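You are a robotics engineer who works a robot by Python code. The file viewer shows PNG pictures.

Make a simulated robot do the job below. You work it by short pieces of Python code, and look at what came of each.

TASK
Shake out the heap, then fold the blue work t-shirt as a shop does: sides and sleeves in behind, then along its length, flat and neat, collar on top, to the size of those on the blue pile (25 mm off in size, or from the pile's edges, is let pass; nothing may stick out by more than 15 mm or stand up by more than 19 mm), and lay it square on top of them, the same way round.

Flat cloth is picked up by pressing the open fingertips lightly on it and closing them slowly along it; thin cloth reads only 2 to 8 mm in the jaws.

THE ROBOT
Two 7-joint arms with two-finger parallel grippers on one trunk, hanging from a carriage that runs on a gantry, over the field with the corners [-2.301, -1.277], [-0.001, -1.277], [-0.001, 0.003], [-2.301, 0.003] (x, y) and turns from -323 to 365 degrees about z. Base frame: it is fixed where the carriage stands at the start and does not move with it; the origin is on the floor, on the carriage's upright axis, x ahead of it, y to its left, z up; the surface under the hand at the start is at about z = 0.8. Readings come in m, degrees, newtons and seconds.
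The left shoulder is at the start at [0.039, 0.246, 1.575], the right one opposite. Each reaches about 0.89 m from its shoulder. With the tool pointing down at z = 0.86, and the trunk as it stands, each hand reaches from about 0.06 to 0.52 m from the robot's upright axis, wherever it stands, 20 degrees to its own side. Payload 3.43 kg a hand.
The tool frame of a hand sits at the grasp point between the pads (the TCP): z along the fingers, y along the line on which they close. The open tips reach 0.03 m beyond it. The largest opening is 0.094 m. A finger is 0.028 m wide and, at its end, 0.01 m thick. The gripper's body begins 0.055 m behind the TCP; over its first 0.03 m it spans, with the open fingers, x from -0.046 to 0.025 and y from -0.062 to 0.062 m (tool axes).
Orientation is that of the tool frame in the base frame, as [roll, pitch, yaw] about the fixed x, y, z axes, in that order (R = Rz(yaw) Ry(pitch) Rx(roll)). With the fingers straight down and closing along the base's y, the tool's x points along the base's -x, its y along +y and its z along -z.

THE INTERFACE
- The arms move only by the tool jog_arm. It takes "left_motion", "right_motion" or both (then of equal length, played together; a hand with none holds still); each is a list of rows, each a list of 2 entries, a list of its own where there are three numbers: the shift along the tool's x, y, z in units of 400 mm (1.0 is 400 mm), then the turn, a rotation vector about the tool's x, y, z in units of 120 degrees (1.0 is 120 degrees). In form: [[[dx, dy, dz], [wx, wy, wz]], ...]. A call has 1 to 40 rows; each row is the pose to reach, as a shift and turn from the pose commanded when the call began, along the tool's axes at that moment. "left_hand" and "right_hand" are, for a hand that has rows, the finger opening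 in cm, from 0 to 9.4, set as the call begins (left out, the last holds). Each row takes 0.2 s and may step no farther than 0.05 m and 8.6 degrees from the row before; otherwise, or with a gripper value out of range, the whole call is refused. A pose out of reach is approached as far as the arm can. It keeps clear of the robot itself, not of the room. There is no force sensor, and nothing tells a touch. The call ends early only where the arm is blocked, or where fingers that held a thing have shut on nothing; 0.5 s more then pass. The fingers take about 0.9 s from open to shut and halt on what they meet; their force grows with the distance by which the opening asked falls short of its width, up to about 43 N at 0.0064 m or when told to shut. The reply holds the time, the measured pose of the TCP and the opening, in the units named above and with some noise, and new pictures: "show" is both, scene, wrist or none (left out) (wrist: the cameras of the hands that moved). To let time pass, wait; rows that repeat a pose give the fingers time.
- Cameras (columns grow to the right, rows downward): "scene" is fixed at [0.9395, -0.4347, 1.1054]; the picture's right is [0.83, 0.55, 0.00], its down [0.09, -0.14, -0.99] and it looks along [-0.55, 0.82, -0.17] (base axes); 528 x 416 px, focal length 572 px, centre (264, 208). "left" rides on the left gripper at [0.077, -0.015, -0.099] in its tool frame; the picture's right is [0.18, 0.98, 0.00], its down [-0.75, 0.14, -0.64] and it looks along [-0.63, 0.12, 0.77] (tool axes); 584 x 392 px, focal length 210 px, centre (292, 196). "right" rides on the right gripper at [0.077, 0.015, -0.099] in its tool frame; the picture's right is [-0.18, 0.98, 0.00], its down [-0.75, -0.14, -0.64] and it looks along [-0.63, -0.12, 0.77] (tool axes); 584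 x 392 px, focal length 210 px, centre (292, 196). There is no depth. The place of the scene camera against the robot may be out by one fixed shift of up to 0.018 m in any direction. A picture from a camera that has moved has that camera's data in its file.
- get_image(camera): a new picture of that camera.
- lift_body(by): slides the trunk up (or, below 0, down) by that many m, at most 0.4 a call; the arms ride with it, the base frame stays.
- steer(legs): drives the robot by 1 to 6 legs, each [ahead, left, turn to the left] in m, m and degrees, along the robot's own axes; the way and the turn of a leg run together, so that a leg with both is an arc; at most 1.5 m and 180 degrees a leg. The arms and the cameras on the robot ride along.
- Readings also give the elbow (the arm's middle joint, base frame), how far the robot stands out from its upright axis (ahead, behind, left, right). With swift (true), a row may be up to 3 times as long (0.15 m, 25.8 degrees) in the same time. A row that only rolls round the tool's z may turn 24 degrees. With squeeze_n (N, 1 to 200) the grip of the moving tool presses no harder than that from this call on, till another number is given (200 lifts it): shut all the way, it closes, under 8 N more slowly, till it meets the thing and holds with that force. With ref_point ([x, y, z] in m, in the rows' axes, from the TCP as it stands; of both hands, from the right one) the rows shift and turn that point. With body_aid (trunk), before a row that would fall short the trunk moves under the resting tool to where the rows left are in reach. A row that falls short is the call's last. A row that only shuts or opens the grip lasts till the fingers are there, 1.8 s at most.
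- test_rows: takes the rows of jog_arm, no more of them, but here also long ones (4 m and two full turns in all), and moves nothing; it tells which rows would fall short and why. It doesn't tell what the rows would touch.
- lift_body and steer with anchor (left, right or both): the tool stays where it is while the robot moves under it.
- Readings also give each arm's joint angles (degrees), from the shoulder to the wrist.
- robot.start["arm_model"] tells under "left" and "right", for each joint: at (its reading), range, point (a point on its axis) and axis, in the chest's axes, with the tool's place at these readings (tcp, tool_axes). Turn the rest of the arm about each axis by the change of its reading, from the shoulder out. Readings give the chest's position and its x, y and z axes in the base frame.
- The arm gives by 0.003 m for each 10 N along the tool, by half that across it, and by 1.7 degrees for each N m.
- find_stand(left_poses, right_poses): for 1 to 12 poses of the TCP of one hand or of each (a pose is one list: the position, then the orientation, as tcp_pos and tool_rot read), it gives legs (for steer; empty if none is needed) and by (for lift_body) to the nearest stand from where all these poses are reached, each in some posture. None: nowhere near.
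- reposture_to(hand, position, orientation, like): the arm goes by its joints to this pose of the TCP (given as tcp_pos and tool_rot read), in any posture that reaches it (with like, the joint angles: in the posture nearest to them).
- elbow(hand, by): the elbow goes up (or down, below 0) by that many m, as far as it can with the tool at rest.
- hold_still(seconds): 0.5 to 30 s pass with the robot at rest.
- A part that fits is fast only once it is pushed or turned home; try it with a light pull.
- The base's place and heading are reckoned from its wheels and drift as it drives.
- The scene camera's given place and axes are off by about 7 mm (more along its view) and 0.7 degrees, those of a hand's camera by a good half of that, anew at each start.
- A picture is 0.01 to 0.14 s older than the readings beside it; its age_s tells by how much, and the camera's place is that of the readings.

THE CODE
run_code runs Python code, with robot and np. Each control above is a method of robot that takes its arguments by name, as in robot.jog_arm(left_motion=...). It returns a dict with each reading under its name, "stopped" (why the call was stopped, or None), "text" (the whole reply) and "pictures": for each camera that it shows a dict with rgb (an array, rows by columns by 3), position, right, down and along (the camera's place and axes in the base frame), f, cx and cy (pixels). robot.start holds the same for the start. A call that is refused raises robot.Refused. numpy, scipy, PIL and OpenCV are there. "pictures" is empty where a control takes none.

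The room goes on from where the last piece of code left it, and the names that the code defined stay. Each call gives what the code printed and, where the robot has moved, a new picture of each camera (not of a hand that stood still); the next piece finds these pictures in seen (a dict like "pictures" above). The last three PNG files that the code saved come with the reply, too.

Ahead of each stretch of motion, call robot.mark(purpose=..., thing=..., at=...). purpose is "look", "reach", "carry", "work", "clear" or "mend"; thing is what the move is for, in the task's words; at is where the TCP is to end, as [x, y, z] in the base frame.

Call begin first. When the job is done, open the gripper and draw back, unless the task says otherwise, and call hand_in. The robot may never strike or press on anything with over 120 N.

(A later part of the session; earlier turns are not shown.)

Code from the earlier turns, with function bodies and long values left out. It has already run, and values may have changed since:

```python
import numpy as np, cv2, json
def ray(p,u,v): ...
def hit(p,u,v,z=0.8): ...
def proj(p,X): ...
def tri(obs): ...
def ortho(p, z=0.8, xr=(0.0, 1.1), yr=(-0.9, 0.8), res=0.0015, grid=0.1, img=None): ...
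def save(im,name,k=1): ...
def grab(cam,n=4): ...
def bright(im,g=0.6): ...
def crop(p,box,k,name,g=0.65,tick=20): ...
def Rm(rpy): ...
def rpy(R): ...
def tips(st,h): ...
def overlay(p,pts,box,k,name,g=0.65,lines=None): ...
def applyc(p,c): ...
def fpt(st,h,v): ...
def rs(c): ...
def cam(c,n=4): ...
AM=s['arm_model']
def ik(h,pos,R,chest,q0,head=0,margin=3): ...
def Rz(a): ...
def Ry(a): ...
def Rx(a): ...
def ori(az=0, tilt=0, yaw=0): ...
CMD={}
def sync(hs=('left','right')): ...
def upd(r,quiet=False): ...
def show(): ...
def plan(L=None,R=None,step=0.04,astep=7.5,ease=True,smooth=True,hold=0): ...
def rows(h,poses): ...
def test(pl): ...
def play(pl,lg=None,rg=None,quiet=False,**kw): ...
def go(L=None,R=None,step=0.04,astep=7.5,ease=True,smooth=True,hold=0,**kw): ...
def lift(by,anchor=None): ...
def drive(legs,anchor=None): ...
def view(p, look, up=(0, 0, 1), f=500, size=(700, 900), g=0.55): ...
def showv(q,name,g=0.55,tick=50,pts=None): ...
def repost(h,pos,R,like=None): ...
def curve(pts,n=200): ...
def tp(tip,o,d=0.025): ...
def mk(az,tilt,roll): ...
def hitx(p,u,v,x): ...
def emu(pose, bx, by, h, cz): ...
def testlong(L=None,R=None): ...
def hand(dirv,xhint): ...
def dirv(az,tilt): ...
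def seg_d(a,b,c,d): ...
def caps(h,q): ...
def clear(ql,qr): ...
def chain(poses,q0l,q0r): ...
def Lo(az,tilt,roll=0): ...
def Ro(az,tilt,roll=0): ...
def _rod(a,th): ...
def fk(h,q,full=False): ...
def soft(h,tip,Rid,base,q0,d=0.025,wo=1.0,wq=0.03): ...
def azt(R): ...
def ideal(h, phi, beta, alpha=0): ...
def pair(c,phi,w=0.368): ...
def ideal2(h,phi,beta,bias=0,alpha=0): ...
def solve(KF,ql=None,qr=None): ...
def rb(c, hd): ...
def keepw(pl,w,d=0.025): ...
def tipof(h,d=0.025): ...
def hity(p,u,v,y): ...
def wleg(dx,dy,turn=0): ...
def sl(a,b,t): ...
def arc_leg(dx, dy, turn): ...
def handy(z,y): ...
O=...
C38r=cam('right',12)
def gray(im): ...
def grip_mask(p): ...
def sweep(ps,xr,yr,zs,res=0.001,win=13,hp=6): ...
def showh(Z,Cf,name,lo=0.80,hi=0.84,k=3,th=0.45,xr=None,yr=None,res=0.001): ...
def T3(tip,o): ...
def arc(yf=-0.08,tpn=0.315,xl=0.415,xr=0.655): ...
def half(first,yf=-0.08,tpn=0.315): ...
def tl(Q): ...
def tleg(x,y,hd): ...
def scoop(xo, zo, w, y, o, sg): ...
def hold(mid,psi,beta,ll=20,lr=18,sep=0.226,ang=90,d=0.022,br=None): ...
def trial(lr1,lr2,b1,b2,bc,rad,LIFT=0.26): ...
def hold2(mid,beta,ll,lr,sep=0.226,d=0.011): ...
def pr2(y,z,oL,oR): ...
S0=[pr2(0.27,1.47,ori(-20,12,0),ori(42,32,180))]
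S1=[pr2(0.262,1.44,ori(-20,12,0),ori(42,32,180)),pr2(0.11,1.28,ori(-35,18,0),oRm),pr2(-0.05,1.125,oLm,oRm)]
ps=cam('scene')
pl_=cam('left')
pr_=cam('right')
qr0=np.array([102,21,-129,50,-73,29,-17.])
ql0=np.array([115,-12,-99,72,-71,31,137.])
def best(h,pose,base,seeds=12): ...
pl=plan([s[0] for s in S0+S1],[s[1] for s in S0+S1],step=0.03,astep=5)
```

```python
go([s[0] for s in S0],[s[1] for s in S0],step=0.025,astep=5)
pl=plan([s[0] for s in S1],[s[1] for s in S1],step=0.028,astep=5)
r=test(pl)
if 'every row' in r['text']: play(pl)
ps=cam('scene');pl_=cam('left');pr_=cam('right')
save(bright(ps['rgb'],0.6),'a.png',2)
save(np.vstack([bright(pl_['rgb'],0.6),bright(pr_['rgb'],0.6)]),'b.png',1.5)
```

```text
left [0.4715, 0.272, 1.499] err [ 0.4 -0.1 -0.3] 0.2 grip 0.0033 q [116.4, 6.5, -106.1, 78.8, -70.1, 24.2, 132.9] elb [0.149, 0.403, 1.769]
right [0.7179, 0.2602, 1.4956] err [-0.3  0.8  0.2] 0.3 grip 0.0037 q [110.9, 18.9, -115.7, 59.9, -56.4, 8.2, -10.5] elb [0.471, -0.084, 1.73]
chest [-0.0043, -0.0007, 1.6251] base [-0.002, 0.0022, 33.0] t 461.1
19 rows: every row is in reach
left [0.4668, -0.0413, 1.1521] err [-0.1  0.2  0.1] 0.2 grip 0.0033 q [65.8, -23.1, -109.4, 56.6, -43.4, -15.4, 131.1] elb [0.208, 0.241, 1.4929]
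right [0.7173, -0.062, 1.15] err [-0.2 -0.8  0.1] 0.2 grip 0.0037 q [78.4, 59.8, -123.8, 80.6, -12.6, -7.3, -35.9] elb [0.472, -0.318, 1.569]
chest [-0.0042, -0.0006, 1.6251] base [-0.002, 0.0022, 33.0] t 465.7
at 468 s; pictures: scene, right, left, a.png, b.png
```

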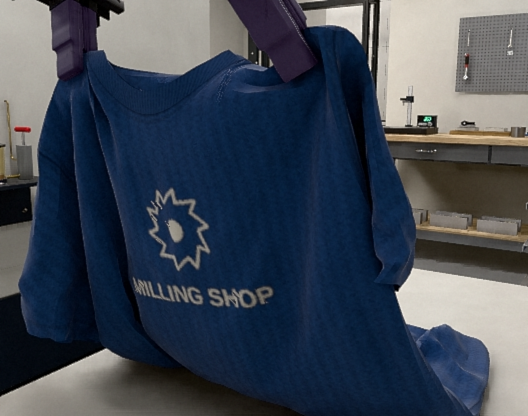

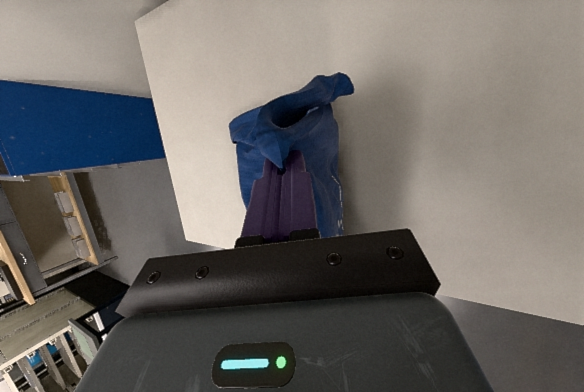

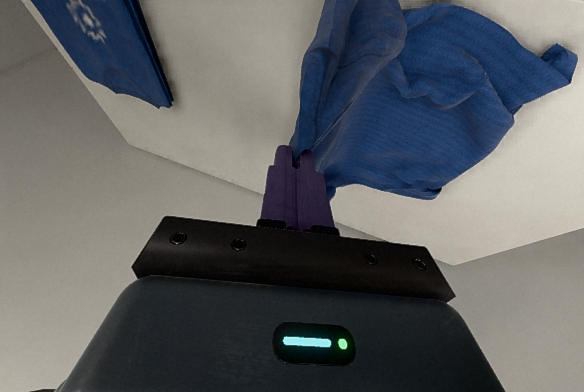

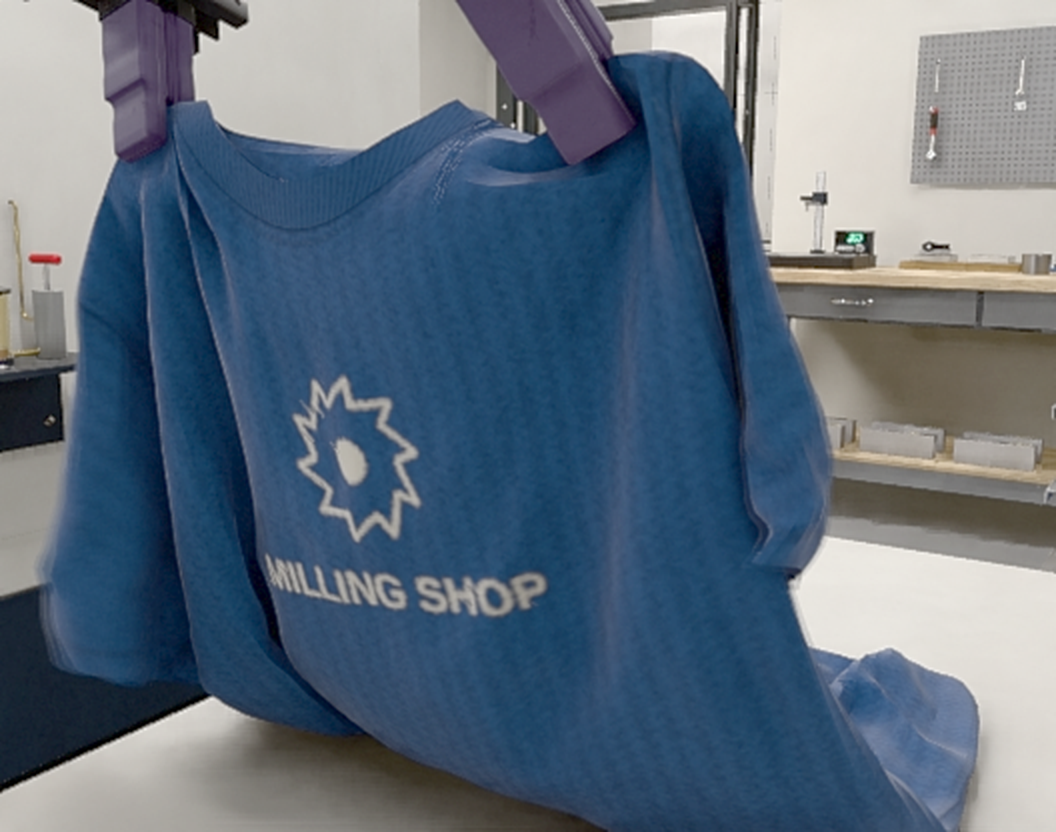

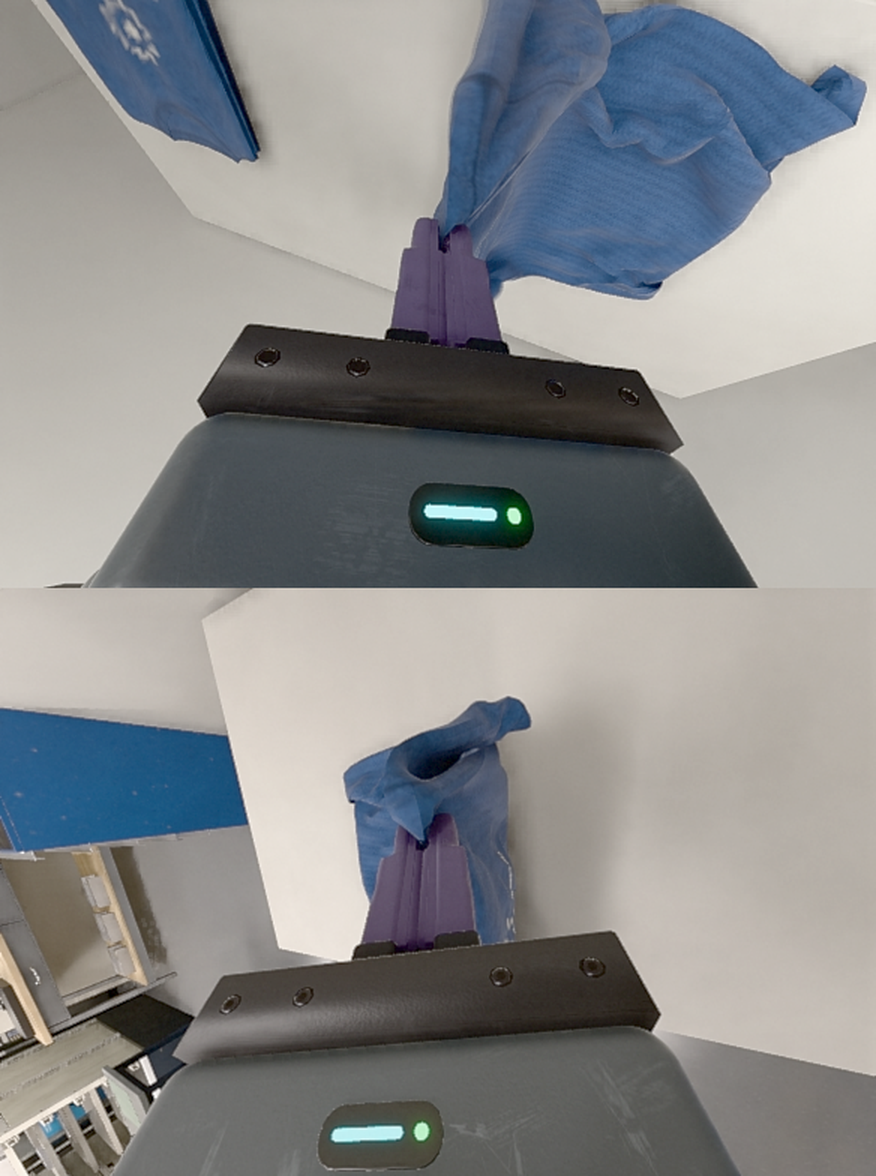

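```python
O(pl_,'a.png',xr=(0.25,0.95),yr=(-0.2,0.45),res=0.0008)
crop(pl_,(280,0,584,220),3.5,'b.png')
O(ps,'c.png',xr=(0.25,0.95),yr=(-0.2,0.45),res=0.001)
```

```text
at 468 s; pictures: a.png, b.png, c.png
```

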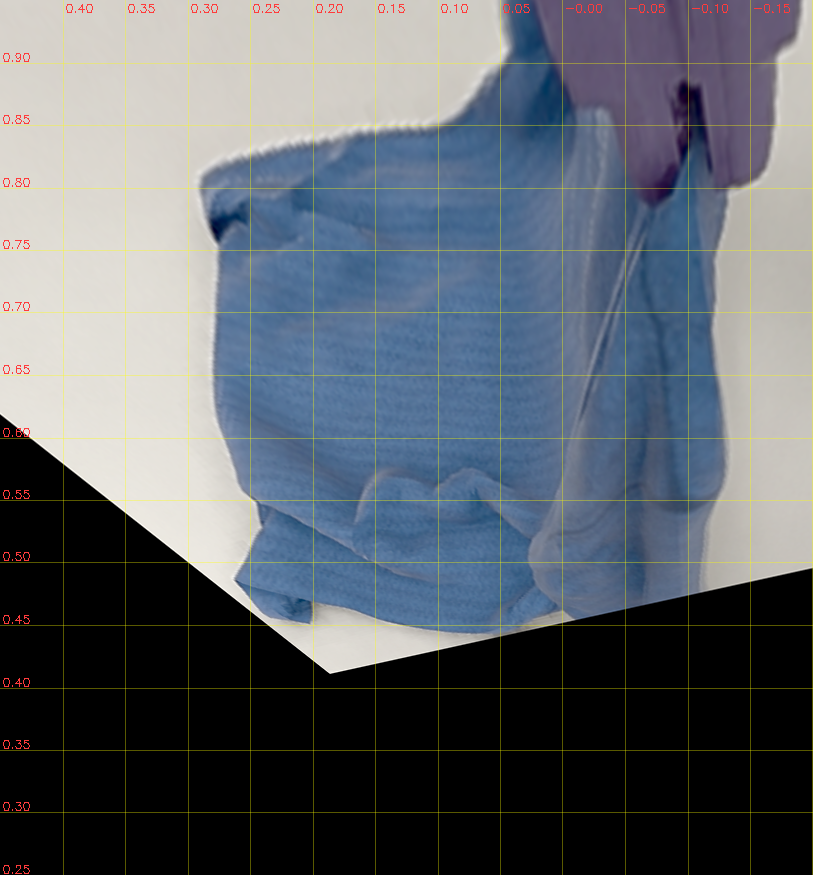

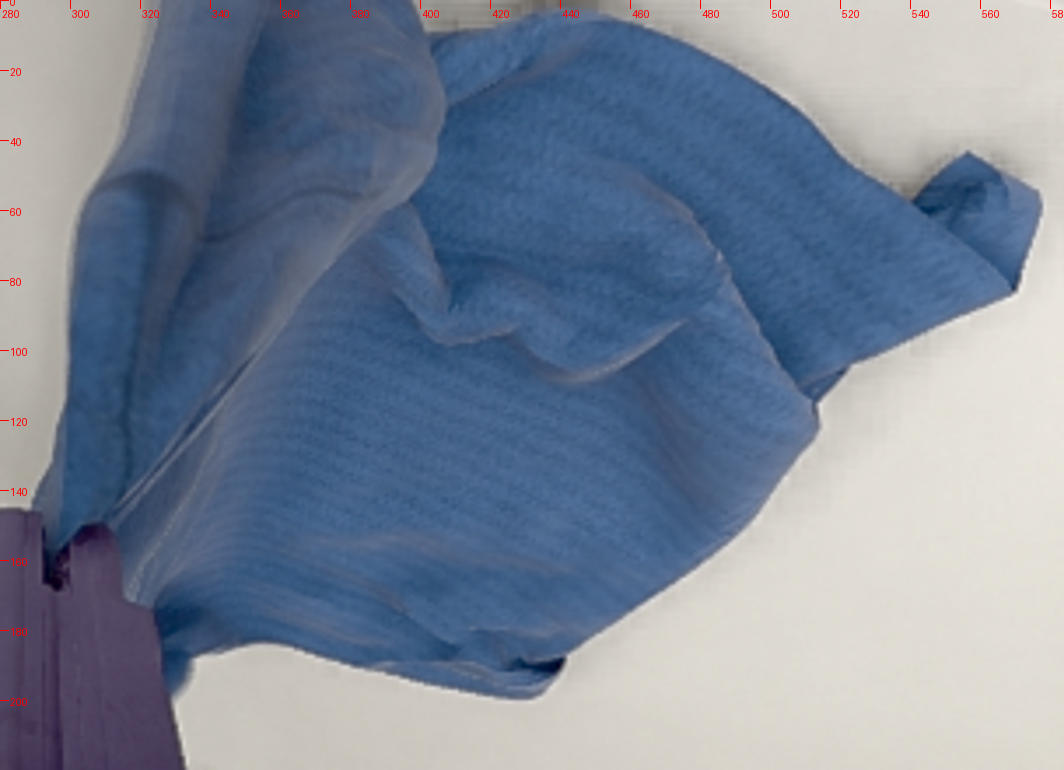

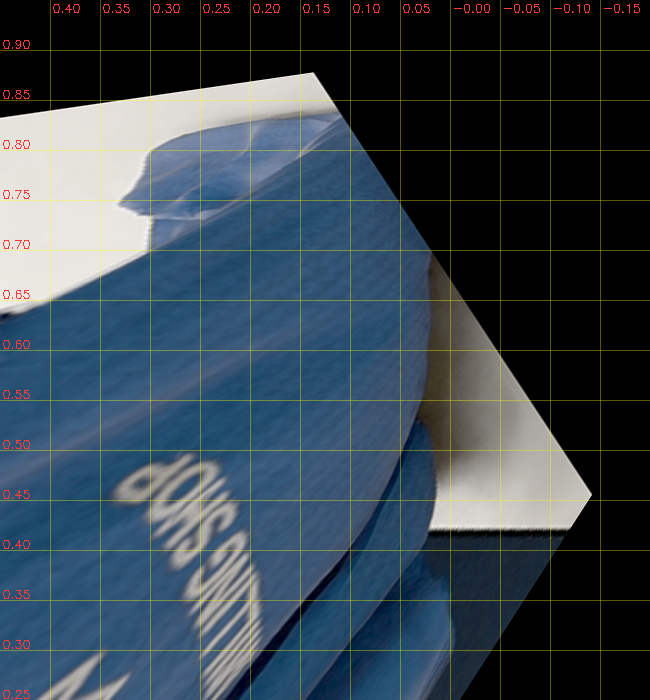

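```python
lift(-0.31,'both')
drive([tleg(-0.008,-0.40,31)],'both')
def pr3(xl,y,z,oL,oR,w=0.253): return T3((xl,y,z),oL),T3((xl+w,y,z),oR)
S2=[pr3(0.52,-0.15,1.04,ori(-30,22,0),ori(38,32,180)),pr3(0.545,-0.25,0.95,ori(-20,20,0),ori(32,30,180)),pr3(0.545,-0.375,0.835,ori(-10,16,0),ori(25,28,180)),pr3(0.545,-0.405,0.817,ori(-10,16,0),ori(25,28,180))]
pl=plan([s[0] for s in S2],[s[1] for s in S2],step=0.028,astep=5)
r=test(pl)
pl_=cam('left');O(pl_,'a.png',xr=(0.25,0.95),yr=(-0.2,0.45),res=0.0008)
```

```text
left [0.4669, -0.0417, 1.1528] err [0. 0. 0.] 0.0 grip 0.0033 q [94.0, -20.3, -79.1, 74.8, -76.0, -8.4, 150.6] elb [0.231, 0.272, 1.345]
right [0.7174, -0.0617, 1.1503] err [0. 0. 0.] 0.0 grip 0.0037 q [115.3, 73.9, -111.2, 100.2, -59.4, -2.8, -30.7] elb [0.433, -0.388, 1.359]
chest [-0.0043, -0.0007, 1.3174] base [-0.002, 0.0022, 33.0] t 473.3
left [0.4663, -0.0402, 1.1525] err [0. 0. 0.] 0.0 grip 0.0033 q [91.6, 26.3, -77.5, 79.0, -78.4, 6.8, 112.9] elb [0.105, 0.1, 1.33]
right [0.7167, -0.0614, 1.15] err [0. 0. 0.] 0.0 grip 0.0037 q [99.1, -5.2, -115.4, 21.7, -54.9, 15.2, -21.0] elb [0.404, -0.369, 1.355]
chest [-0.0118, -0.3994, 1.3149] base [-0.0126, -0.3975, 31.0] t 482.3
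19 rows: left hand would fall short: row 16, 17, 18, 19 (row 16: the arm would meet the robot's body; short by 0.012 m and 0.0 degrees; no clear posture reaches the last pose from here; it does with the tool turned by [0.0, -30.0, 1.0] degrees about the base axes; with body_aid the robot looks for a place from which the rows are in reach)
at 483 s; pictures: scene, a.png
```

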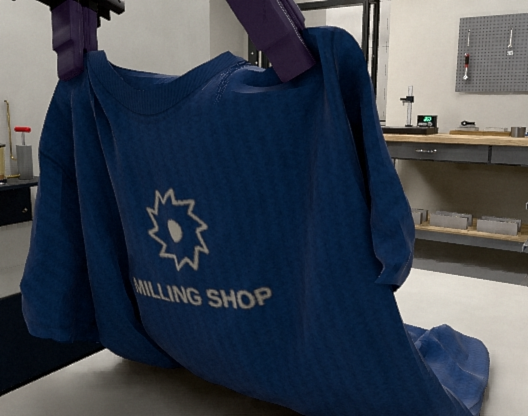

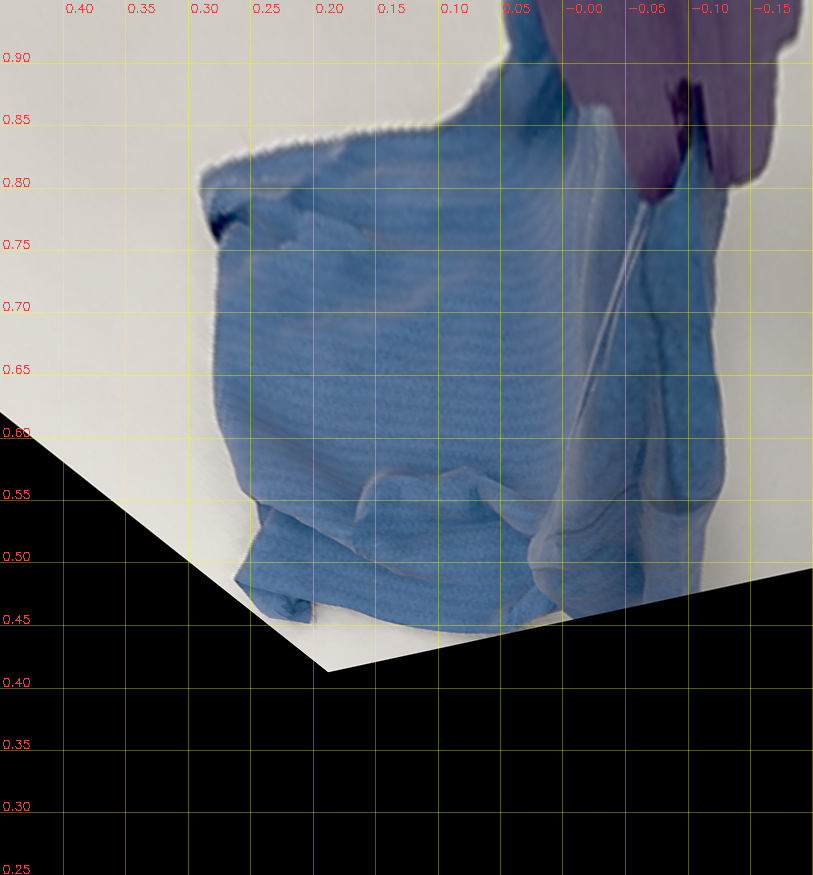

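```python
for oL in [ori(-30,26,0),ori(-20,32,0),ori(-40,30,-10),ori(-10,36,0)]:
    S2=[pr3(0.52,-0.15,1.04,ori(-30,24,0),ori(38,32,180)),pr3(0.545,-0.25,0.95,ori(-30,26,0),ori(32,30,180)),pr3(0.545,-0.375,0.837,oL,ori(25,28,180)),pr3(0.545,-0.405,0.819,oL,ori(25,28,180))]
    pl=plan([s[0] for s in S2],[s[1] for s in S2],step=0.028,astep=5)
    print(tl(oL));r=test(pl)
```

```text
(-30, 26)
19 rows: left hand would fall short: row 19 (row 19: the arm would meet the robot's body; short by 0.006 m and 0.0 degrees; the last pose is in reach with the trunk moved by -0.05 m; with body_aid the robot looks for a place from which the rows are in reach)
(-20, 32)
19 rows: every row is in reach
(-40, 30)
19 rows: every row is in reach
(-10, 36)
19 rows: every row is in reach
at 483 s; pictures: scene
```

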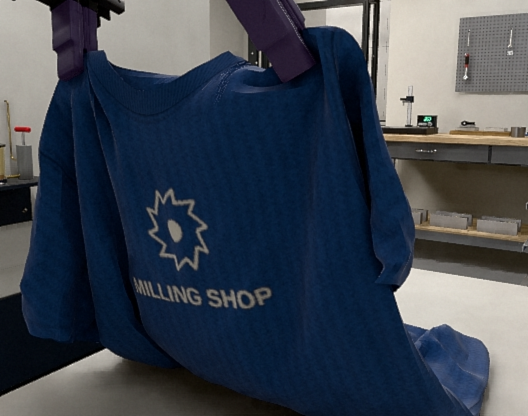

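```python
oL=ori(-20,32,0)
S2=[pr3(0.52,-0.15,1.04,ori(-30,24,0),ori(38,32,180)),pr3(0.545,-0.25,0.95,ori(-30,26,0),ori(32,30,180)),pr3(0.545,-0.375,0.837,oL,ori(25,28,180)),pr3(0.545,-0.405,0.819,oL,ori(25,28,180))]
pl=plan([s[0] for s in S2],[s[1] for s in S2],step=0.028,astep=5)
robot.mark(purpose='mend',thing='blue work t-shirt: lay it face down again',at=[0.53,-0.40,0.845])
play(pl)
ps=cam('scene');pl_=cam('left');pr_=cam('right')
save(bright(ps['rgb'],0.6),'a.png',2)
save(np.vstack([bright(pl_['rgb'],0.6),bright(pr_['rgb'],0.6)]),'b.png',1.5)
```

```text
left [0.5304, -0.3991, 0.8442] err [ 0.3  0.5 -0.2] 0.2 grip 0.0033 q [61.6, -20.9, -101.9, 47.7, -37.0, -24.6, 114.5] elb [0.201, -0.159, 1.165]
right [0.7848, -0.4114, 0.8454] err [-0.4 -0.4 -0.1] 0.2 grip 0.0037 q [76.8, 37.8, -117.7, 52.5, -29.7, -1.4, -35.7] elb [0.479, -0.609, 1.236]
chest [-0.0117, -0.3992, 1.3155] base [-0.0126, -0.3975, 31.0] t 487.5
at 488 s; pictures: scene, right, left, a.png, b.png
```

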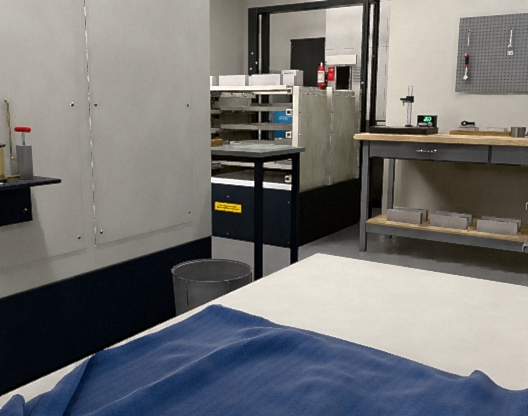

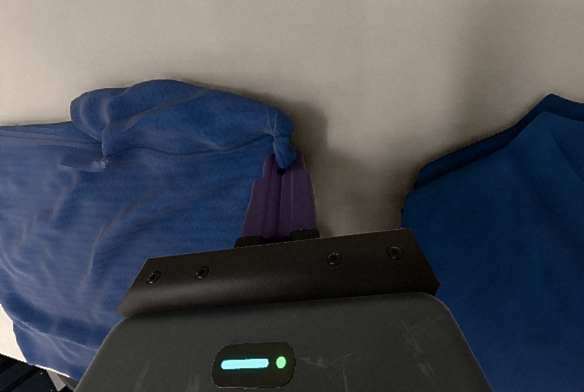

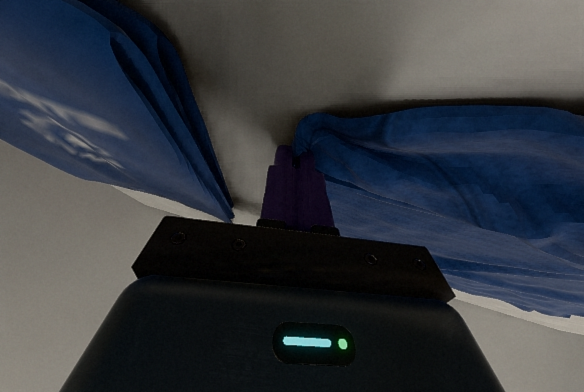

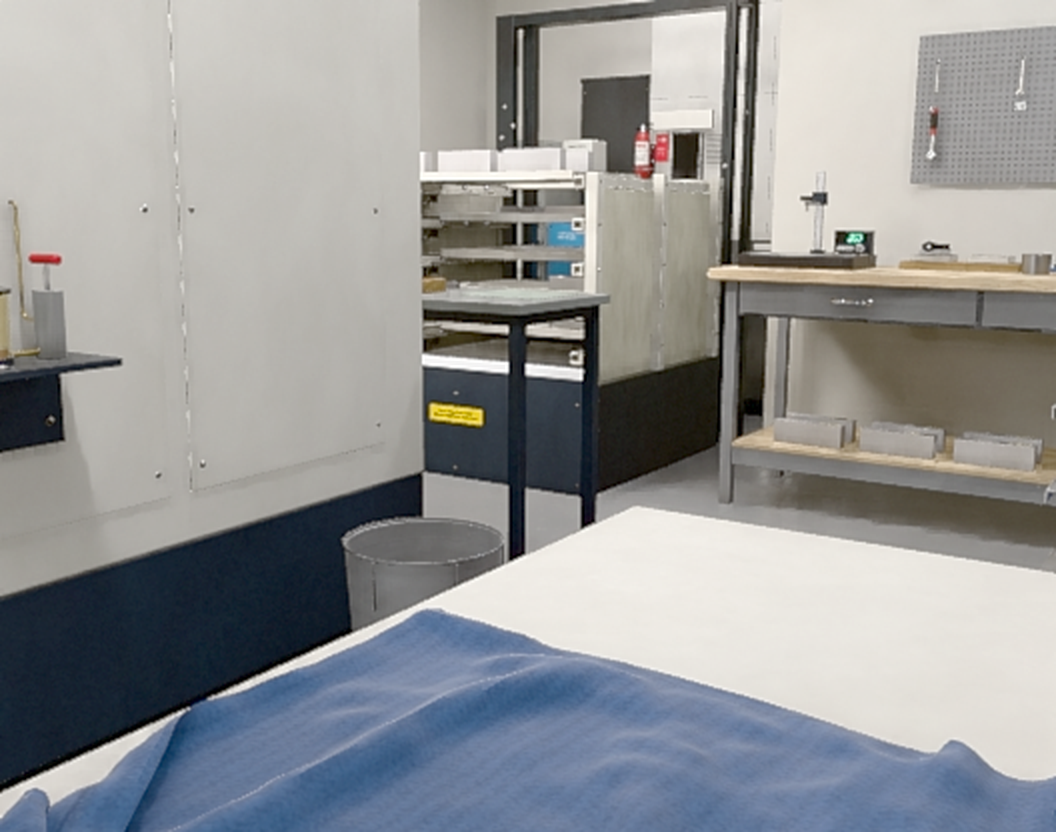

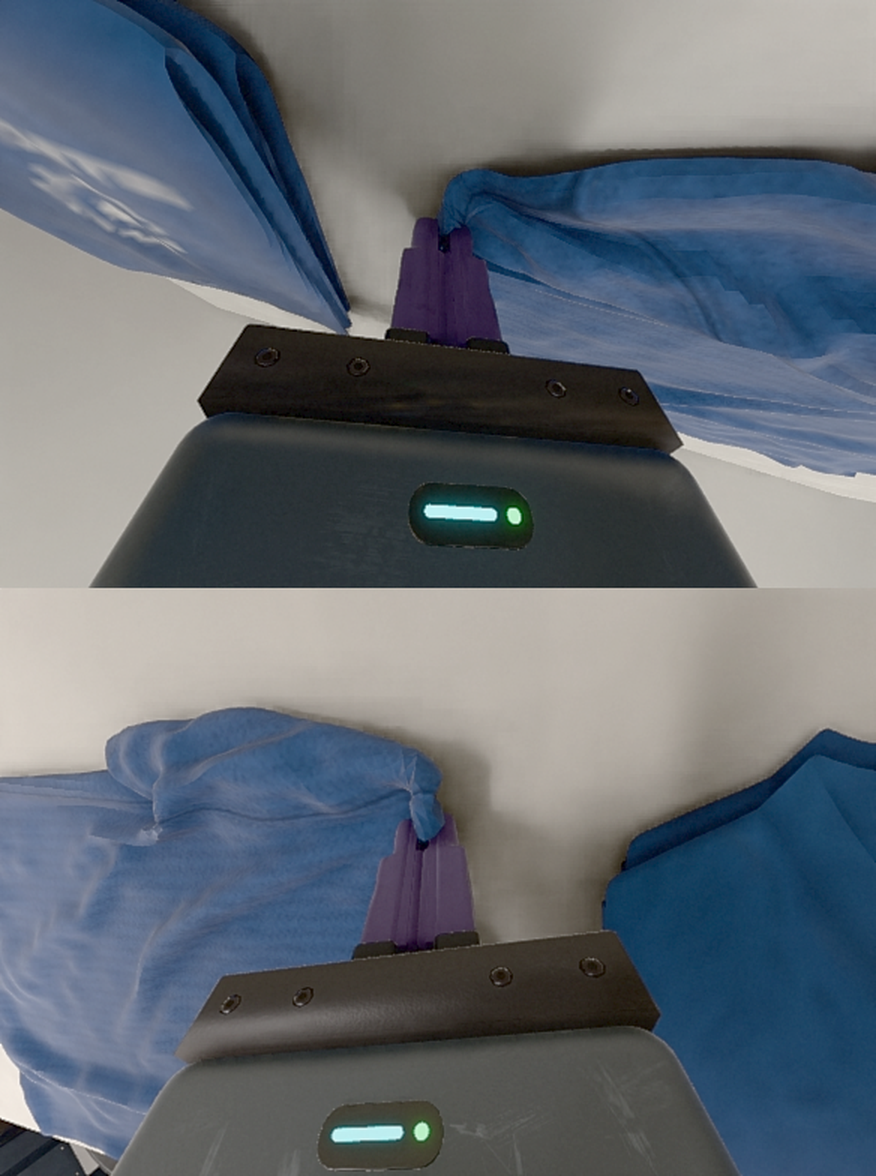

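```python
tL=tipof('left',0.03);tR=tipof('right',0.03);oL=CMD['left'][1];oR=CMD['right'][1]
L=[T3(tL+[0,-0.004,0.05],oL),T3((0.50,-0.25,1.0),ori(-10,20,-10)),T3((0.47,0.0,1.10),ori(0,10,-30))]
R=[T3(tR+[0,-0.004,0.05],oR),T3((0.73,-0.38,1.0),ori(25,22,180)),T3((0.62,-0.30,1.10),ori(20,12,165))]
pl=plan(L,R,step=0.04,astep=7)
r=test(pl)
if 'every row' in r['text']:
    robot.mark(purpose='clear',thing='blue work t-shirt',at=[0.47,0.0,1.13])
    go([(None,None)],[(None,None)],hold=2,lg=3.5,rg=3.5,quiet=True)
    play(pl)
    ps=cam('scene');pl_=cam('left');pr_=cam('right')
    O(pl_,'a.png',xr=(0.3,1.0),yr=(-0.55,0.35),res=0.0009);O(pr_,'b.png',xr=(0.3,1.0),yr=(-0.55,0.35),res=0.0009)
```

```text
15 rows: every row is in reach
left [0.4652, -0.0, 1.1296] err [0.4 0.  0.1] 0.1 grip 0.0352 q [109.2, 16.3, -110.1, 72.9, -72.2, 17.5, 87.3] elb [0.135, 0.053, 1.415]
right [0.6132, -0.3021, 1.129] err [-0.9  0.  -0.3] 0.3 grip 0.0348 q [116.4, 33.0, -118.4, 89.7, -71.8, 10.9, 11.1] elb [0.467, -0.588, 1.435]
chest [-0.0119, -0.3995, 1.3156] base [-0.0126, -0.3975, 31.0] t 492.6
at 493 s; pictures: scene, right, left, a.png, b.png
```

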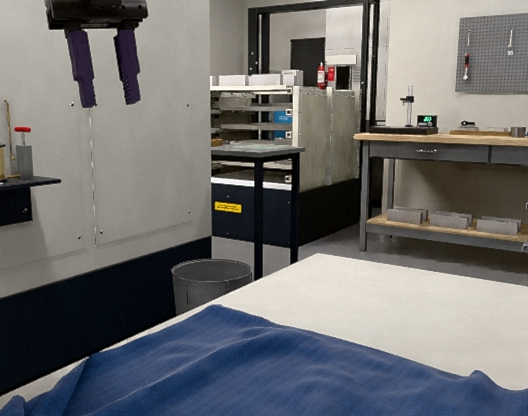

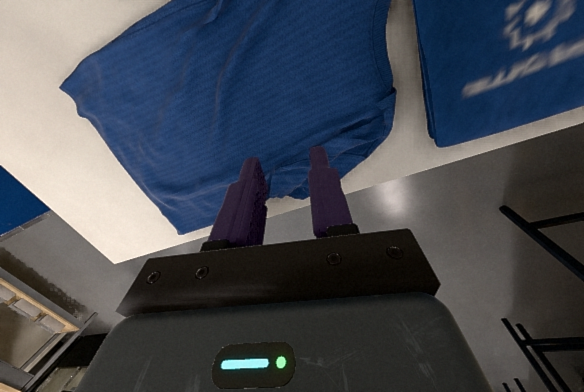

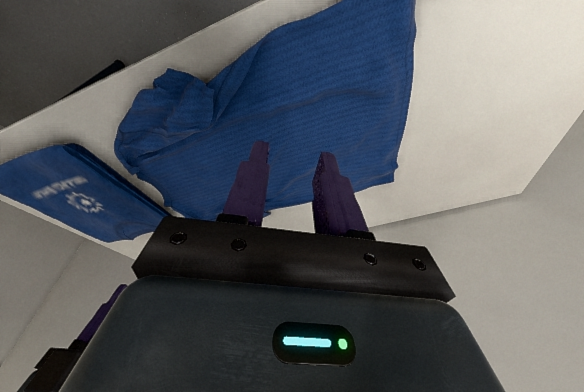

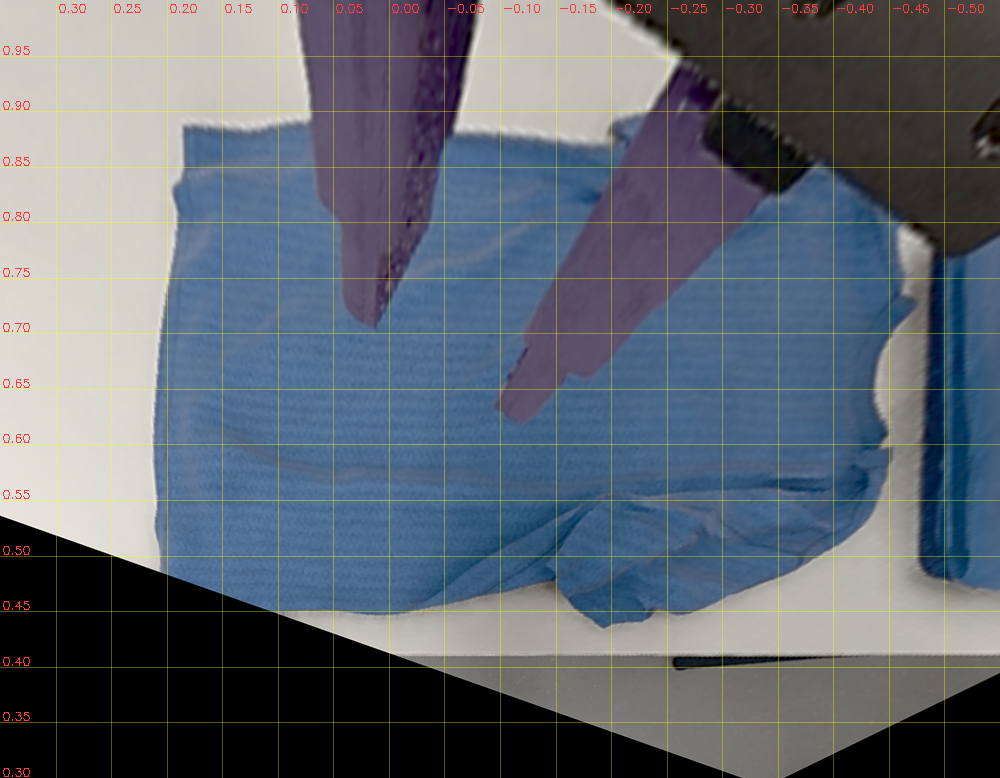

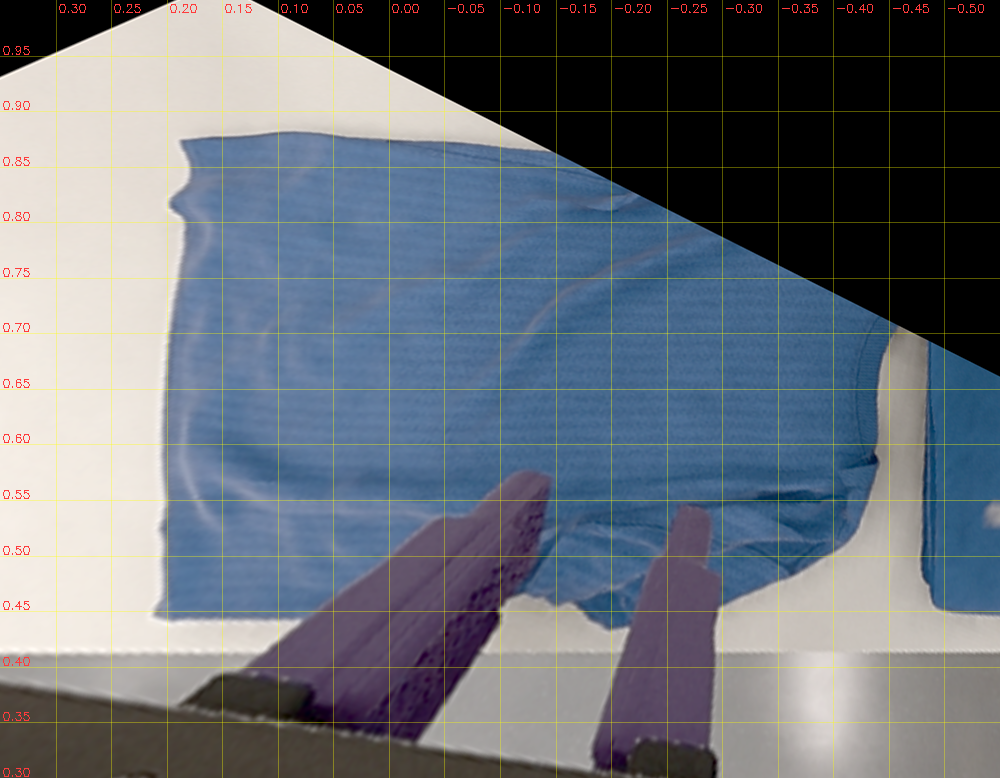

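```python
pl_=cam('left',8);pr_=cam('right',8)
O(pl_,'a.png',xr=(0.38,0.66),yr=(-0.48,0.02),res=0.0004,z=0.815,g=0.5)
O(pr_,'b.png',xr=(0.38,0.66),yr=(-0.48,0.02),res=0.0004,z=0.815,g=0.5)
crop(pl_,(100,40,260,200),6,'c.png',g=0.5)
```

```text
at 493 s; pictures: a.png, b.png, c.png
```

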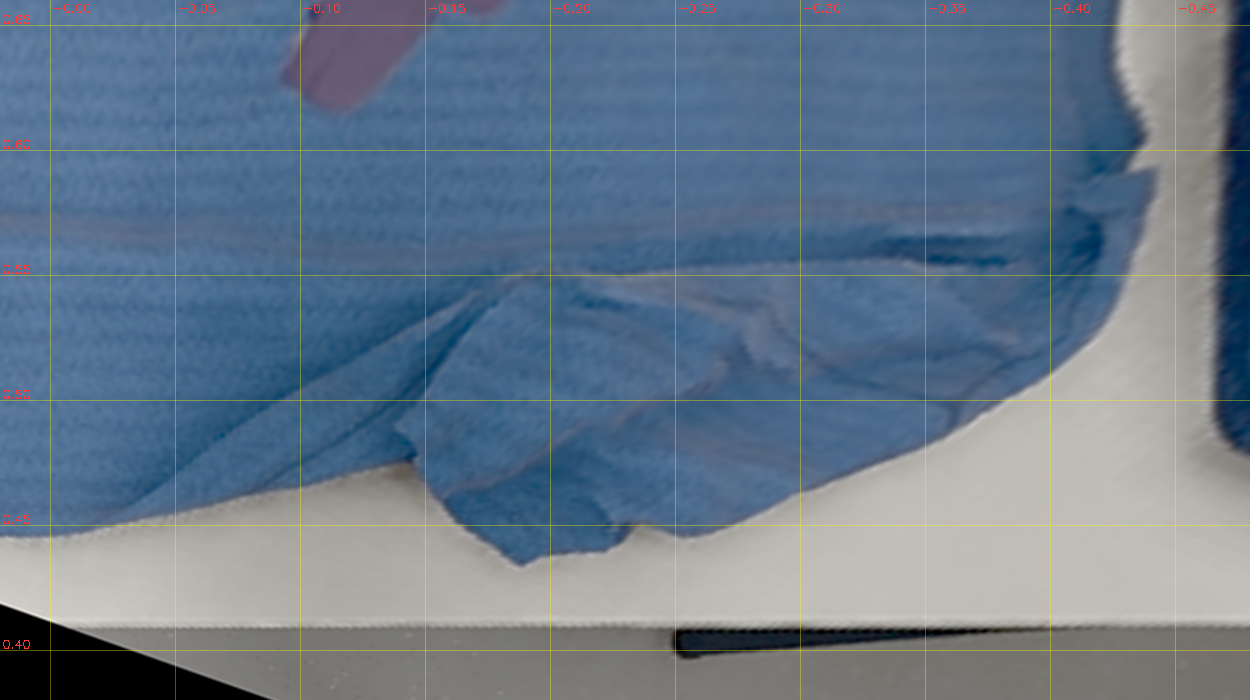

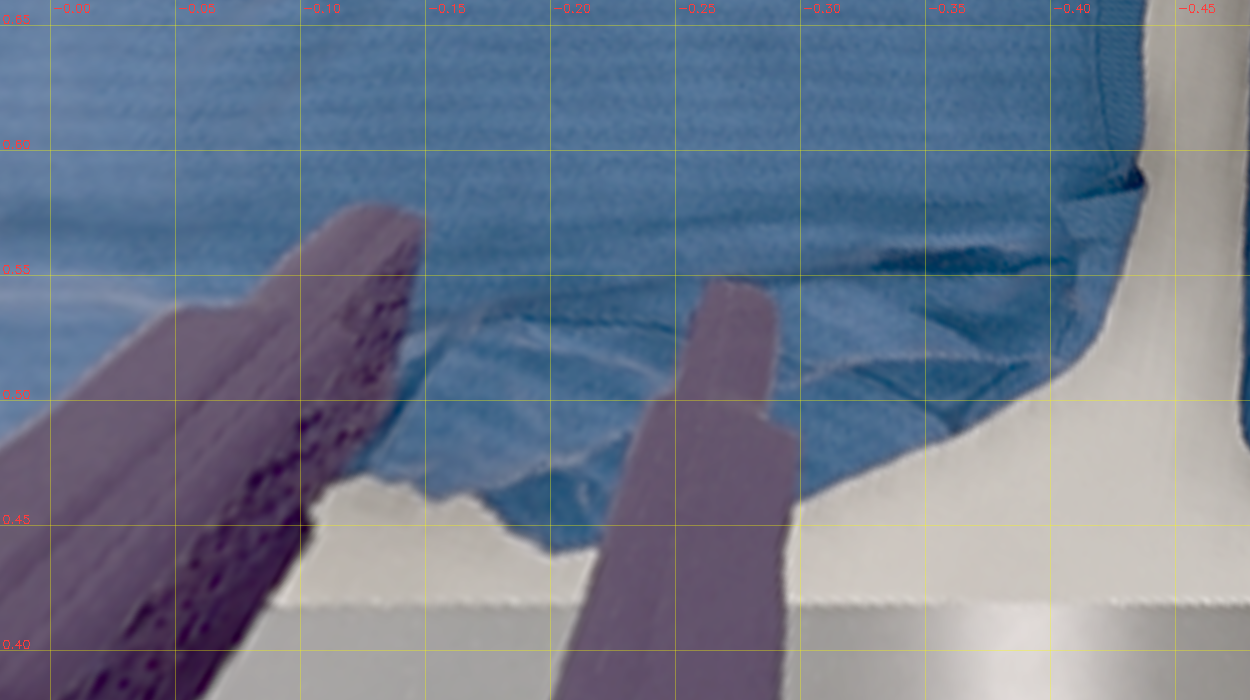

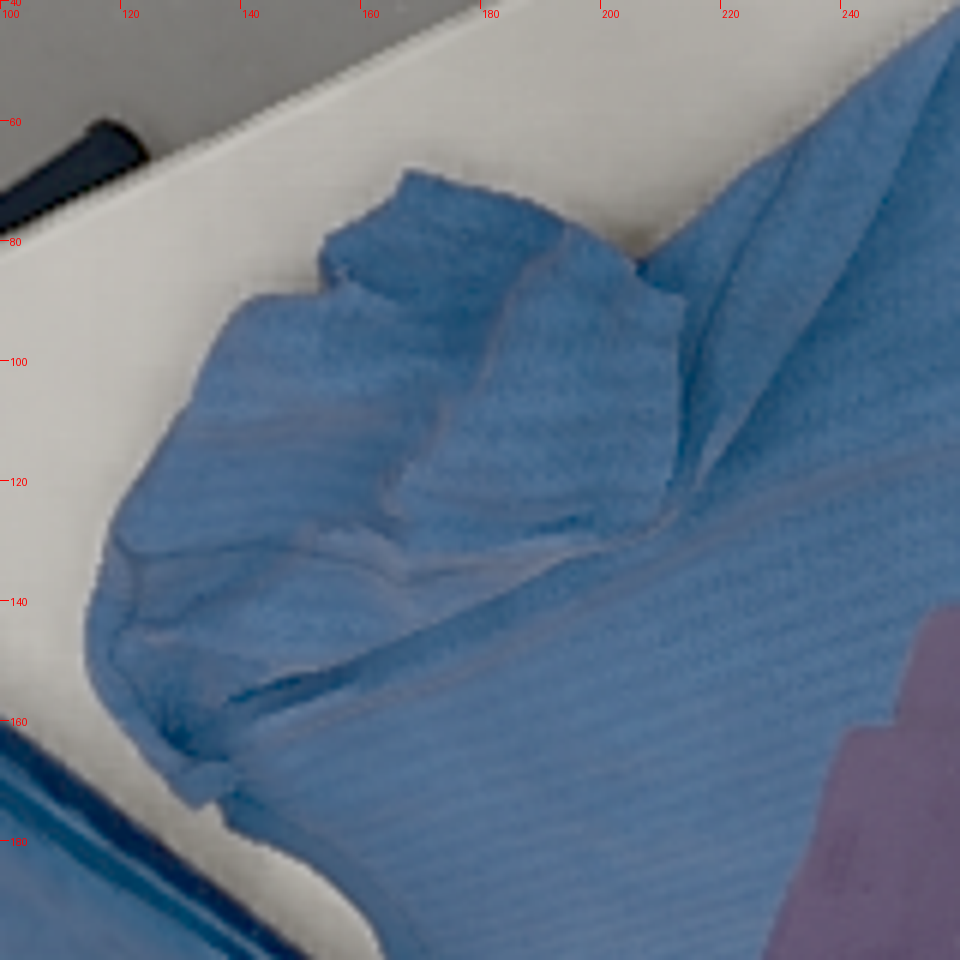

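```python
import os,glob
pics={k:v for k,v in globals().items() if isinstance(v,dict) and 'rgb' in v}
for k,v in pics.items(): print(k,v['rgb'].shape,np.round(v['position'],2),end=' | ')
print()
print([(f,int(os.path.getmtime(f)%100000)) for f in sorted(glob.glob('*.png'),key=os.path.getmtime)])
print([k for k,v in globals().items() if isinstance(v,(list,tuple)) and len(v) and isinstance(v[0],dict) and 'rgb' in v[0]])
```

```text
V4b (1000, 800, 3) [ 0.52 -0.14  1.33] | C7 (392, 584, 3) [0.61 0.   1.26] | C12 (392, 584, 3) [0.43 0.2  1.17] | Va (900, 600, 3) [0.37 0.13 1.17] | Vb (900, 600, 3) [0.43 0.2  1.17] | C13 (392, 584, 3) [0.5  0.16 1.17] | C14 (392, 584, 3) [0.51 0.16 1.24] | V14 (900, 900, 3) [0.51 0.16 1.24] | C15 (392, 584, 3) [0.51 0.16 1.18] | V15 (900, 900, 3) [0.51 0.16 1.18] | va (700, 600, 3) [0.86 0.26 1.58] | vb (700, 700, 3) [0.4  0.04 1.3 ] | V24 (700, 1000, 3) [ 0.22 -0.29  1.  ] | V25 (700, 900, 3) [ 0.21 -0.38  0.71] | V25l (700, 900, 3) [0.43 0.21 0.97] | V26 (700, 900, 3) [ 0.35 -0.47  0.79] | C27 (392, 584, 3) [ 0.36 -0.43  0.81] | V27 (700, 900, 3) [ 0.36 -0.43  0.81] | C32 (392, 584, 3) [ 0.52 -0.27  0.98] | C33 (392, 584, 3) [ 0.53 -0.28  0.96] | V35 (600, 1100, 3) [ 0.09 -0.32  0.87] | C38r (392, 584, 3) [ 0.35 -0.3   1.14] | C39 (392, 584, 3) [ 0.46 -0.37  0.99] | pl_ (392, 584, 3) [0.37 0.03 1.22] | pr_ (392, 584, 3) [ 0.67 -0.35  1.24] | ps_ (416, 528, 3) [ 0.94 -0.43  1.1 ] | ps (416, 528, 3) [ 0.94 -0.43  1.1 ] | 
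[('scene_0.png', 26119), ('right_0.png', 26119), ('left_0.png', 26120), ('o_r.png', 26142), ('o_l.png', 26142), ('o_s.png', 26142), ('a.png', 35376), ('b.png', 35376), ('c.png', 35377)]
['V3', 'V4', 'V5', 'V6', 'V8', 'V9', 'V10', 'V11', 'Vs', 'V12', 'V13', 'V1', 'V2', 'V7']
at 493 s; pictures: none, as the robot has not moved
```

```python
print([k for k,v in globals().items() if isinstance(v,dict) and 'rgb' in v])
names=[k for k,v in globals().items() if isinstance(v,dict) and 'rgb' in v and v['rgb'].shape[:2]==(392,584)]
ims=[]
for k in names:
    p=globals()[k]
    im=ortho(p,z=0.806,xr=(0.25,1.1),yr=(-0.6,0.5),res=0.004,grid=None,img=bright(p['rgb'],0.55)).copy()
    cv2.putText(im,k,(5,20),0,0.7,(255,0,0),2);ims.append(im)
print(len(ims))
W=5
while len(ims)%W: ims.append(np.zeros_like(ims[0]))
rowsim=[np.hstack(ims[i:i+W]) for i in range(0,len(ims),W)]
n=(len(rowsim)+2)//3
for j,f in enumerate('abc'):
    if rowsim[j*n:(j+1)*n]: save(np.vstack(rowsim[j*n:(j+1)*n]),f+'.png')
```

```text
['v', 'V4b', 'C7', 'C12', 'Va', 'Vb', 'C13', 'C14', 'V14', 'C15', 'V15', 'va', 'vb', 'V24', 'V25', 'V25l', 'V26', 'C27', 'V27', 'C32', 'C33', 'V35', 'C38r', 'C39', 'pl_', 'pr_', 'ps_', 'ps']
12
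at 493 s; pictures: a.png, b.png, c.png
```

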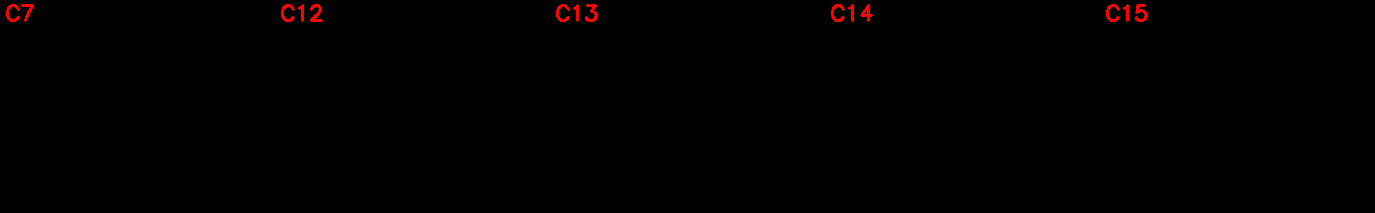

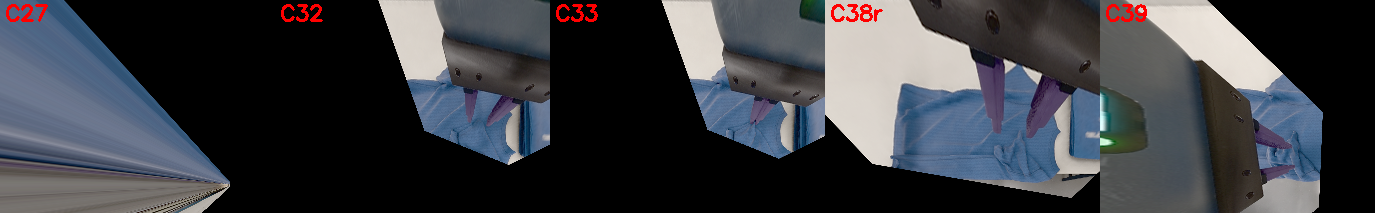

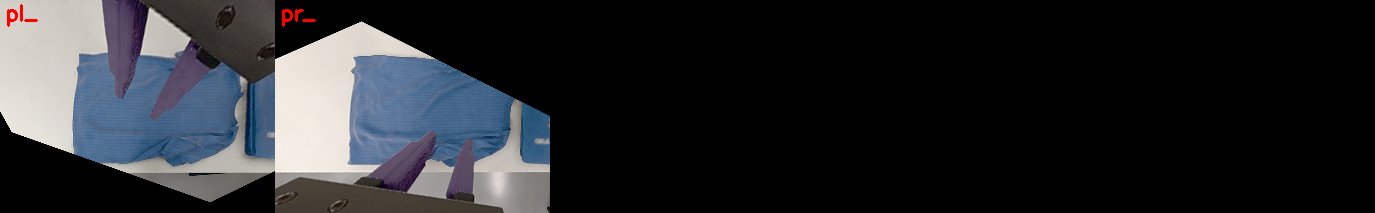

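```python
O(C38r,'a.png',xr=(0.3,1.0),yr=(-0.55,0.35),res=0.0009)
allp={}
for k,v in list(globals().items()):
    if isinstance(v,dict) and 'rgb' not in v:
        for kk,vv in v.items():
            if isinstance(vv,dict) and 'rgb' in vv: allp[f'{k}.{kk}']=vv
    elif isinstance(v,(list,tuple)):
        for i,vv in enumerate(v[:5]):
            if isinstance(vv,dict) and 'rgb' in vv: allp[f'{k}[{i}]']=vv
allp={k:v for k,v in allp.items() if not k.startswith(('pics','allp'))}
print(len(allp),list(allp))
```

```text
Traceback (most recent call last):
  File "code184", line 5, in <module>
    for kk,vv in v.items():
                 ~~~~~~~^^
RuntimeError: dictionary changed size during iteration
at 493 s; pictures: a.png
```

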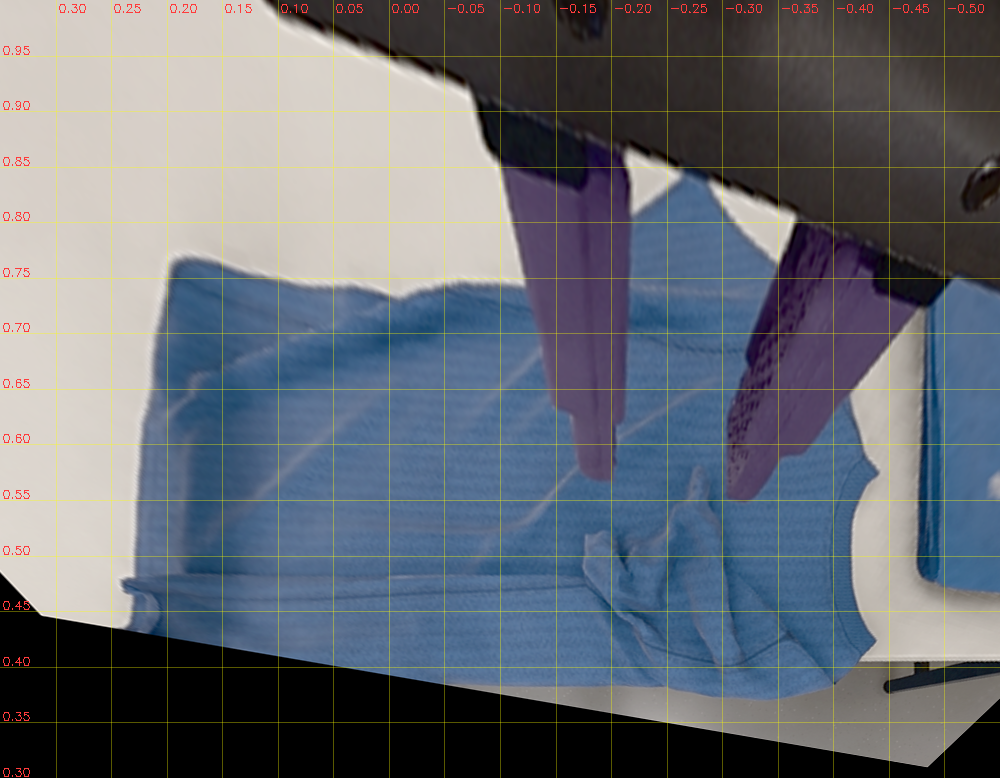

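```python
robot.mark(purpose='reach',thing='blue work t-shirt: near hem corner and near cuff',at=[0.45,0.19,0.83])
drive([tleg(-0.008,-0.04,0)])
ps=cam('scene');pl_=cam('left');pr_=cam('right')
O(pl_,'a.png',xr=(0.3,1.0),yr=(-0.55,0.35),res=0.0009);O(pr_,'b.png',xr=(0.3,1.0),yr=(-0.55,0.35),res=0.0009)
oL=ori(0,6,-90);oR=ori(0,6,90)
L=[T3((0.47,0.17,0.92),oL),T3((0.452,0.19,0.804),oL),T3((0.42,0.19,0.86),oL),T3((0.35,0.19,0.86),oL),T3((0.435,0.19,0.90),oL),T3((0.53,0.19,0.82),oL)]
R=[T3((0.46,-0.2,0.92),oR),T3((0.447,-0.185,0.804),oR),T3((0.36,-0.275,0.92),oR),T3((0.26,-0.275,0.93),oR),T3((0.435,-0.275,1.02),oR),T3((0.655,-0.275,0.82),oR)]
r=test(plan(L,R))
```

```text
left [0.6089, 0.0576, 1.1299] err [0. 0. 0.] 0.0 grip 0.0352 q [109.2, 16.3, -110.1, 73.0, -72.3, 17.4, 87.3] elb [0.354, 0.272, 1.415]
right [0.5805, -0.2779, 1.129] err [0. 0. 0.] 0.0 grip 0.0348 q [116.4, 33.1, -118.4, 89.7, -71.8, 10.9, 11.0] elb [0.307, -0.449, 1.435]
chest [-0.0055, -0.0391, 1.3156] base [-0.0055, -0.0381, -0.2] t 494.7
31 rows: right hand would fall short: row 18 (row 18: joint 4, 5 at its end (1 is at the shoulder); short by 0.005 m and 0.0 degrees; another posture of the arm reaches the last pose; with body_aid the robot looks for a place from which the rows are in reach)
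at 495 s; pictures: scene, right, left, a.png, b.png
```

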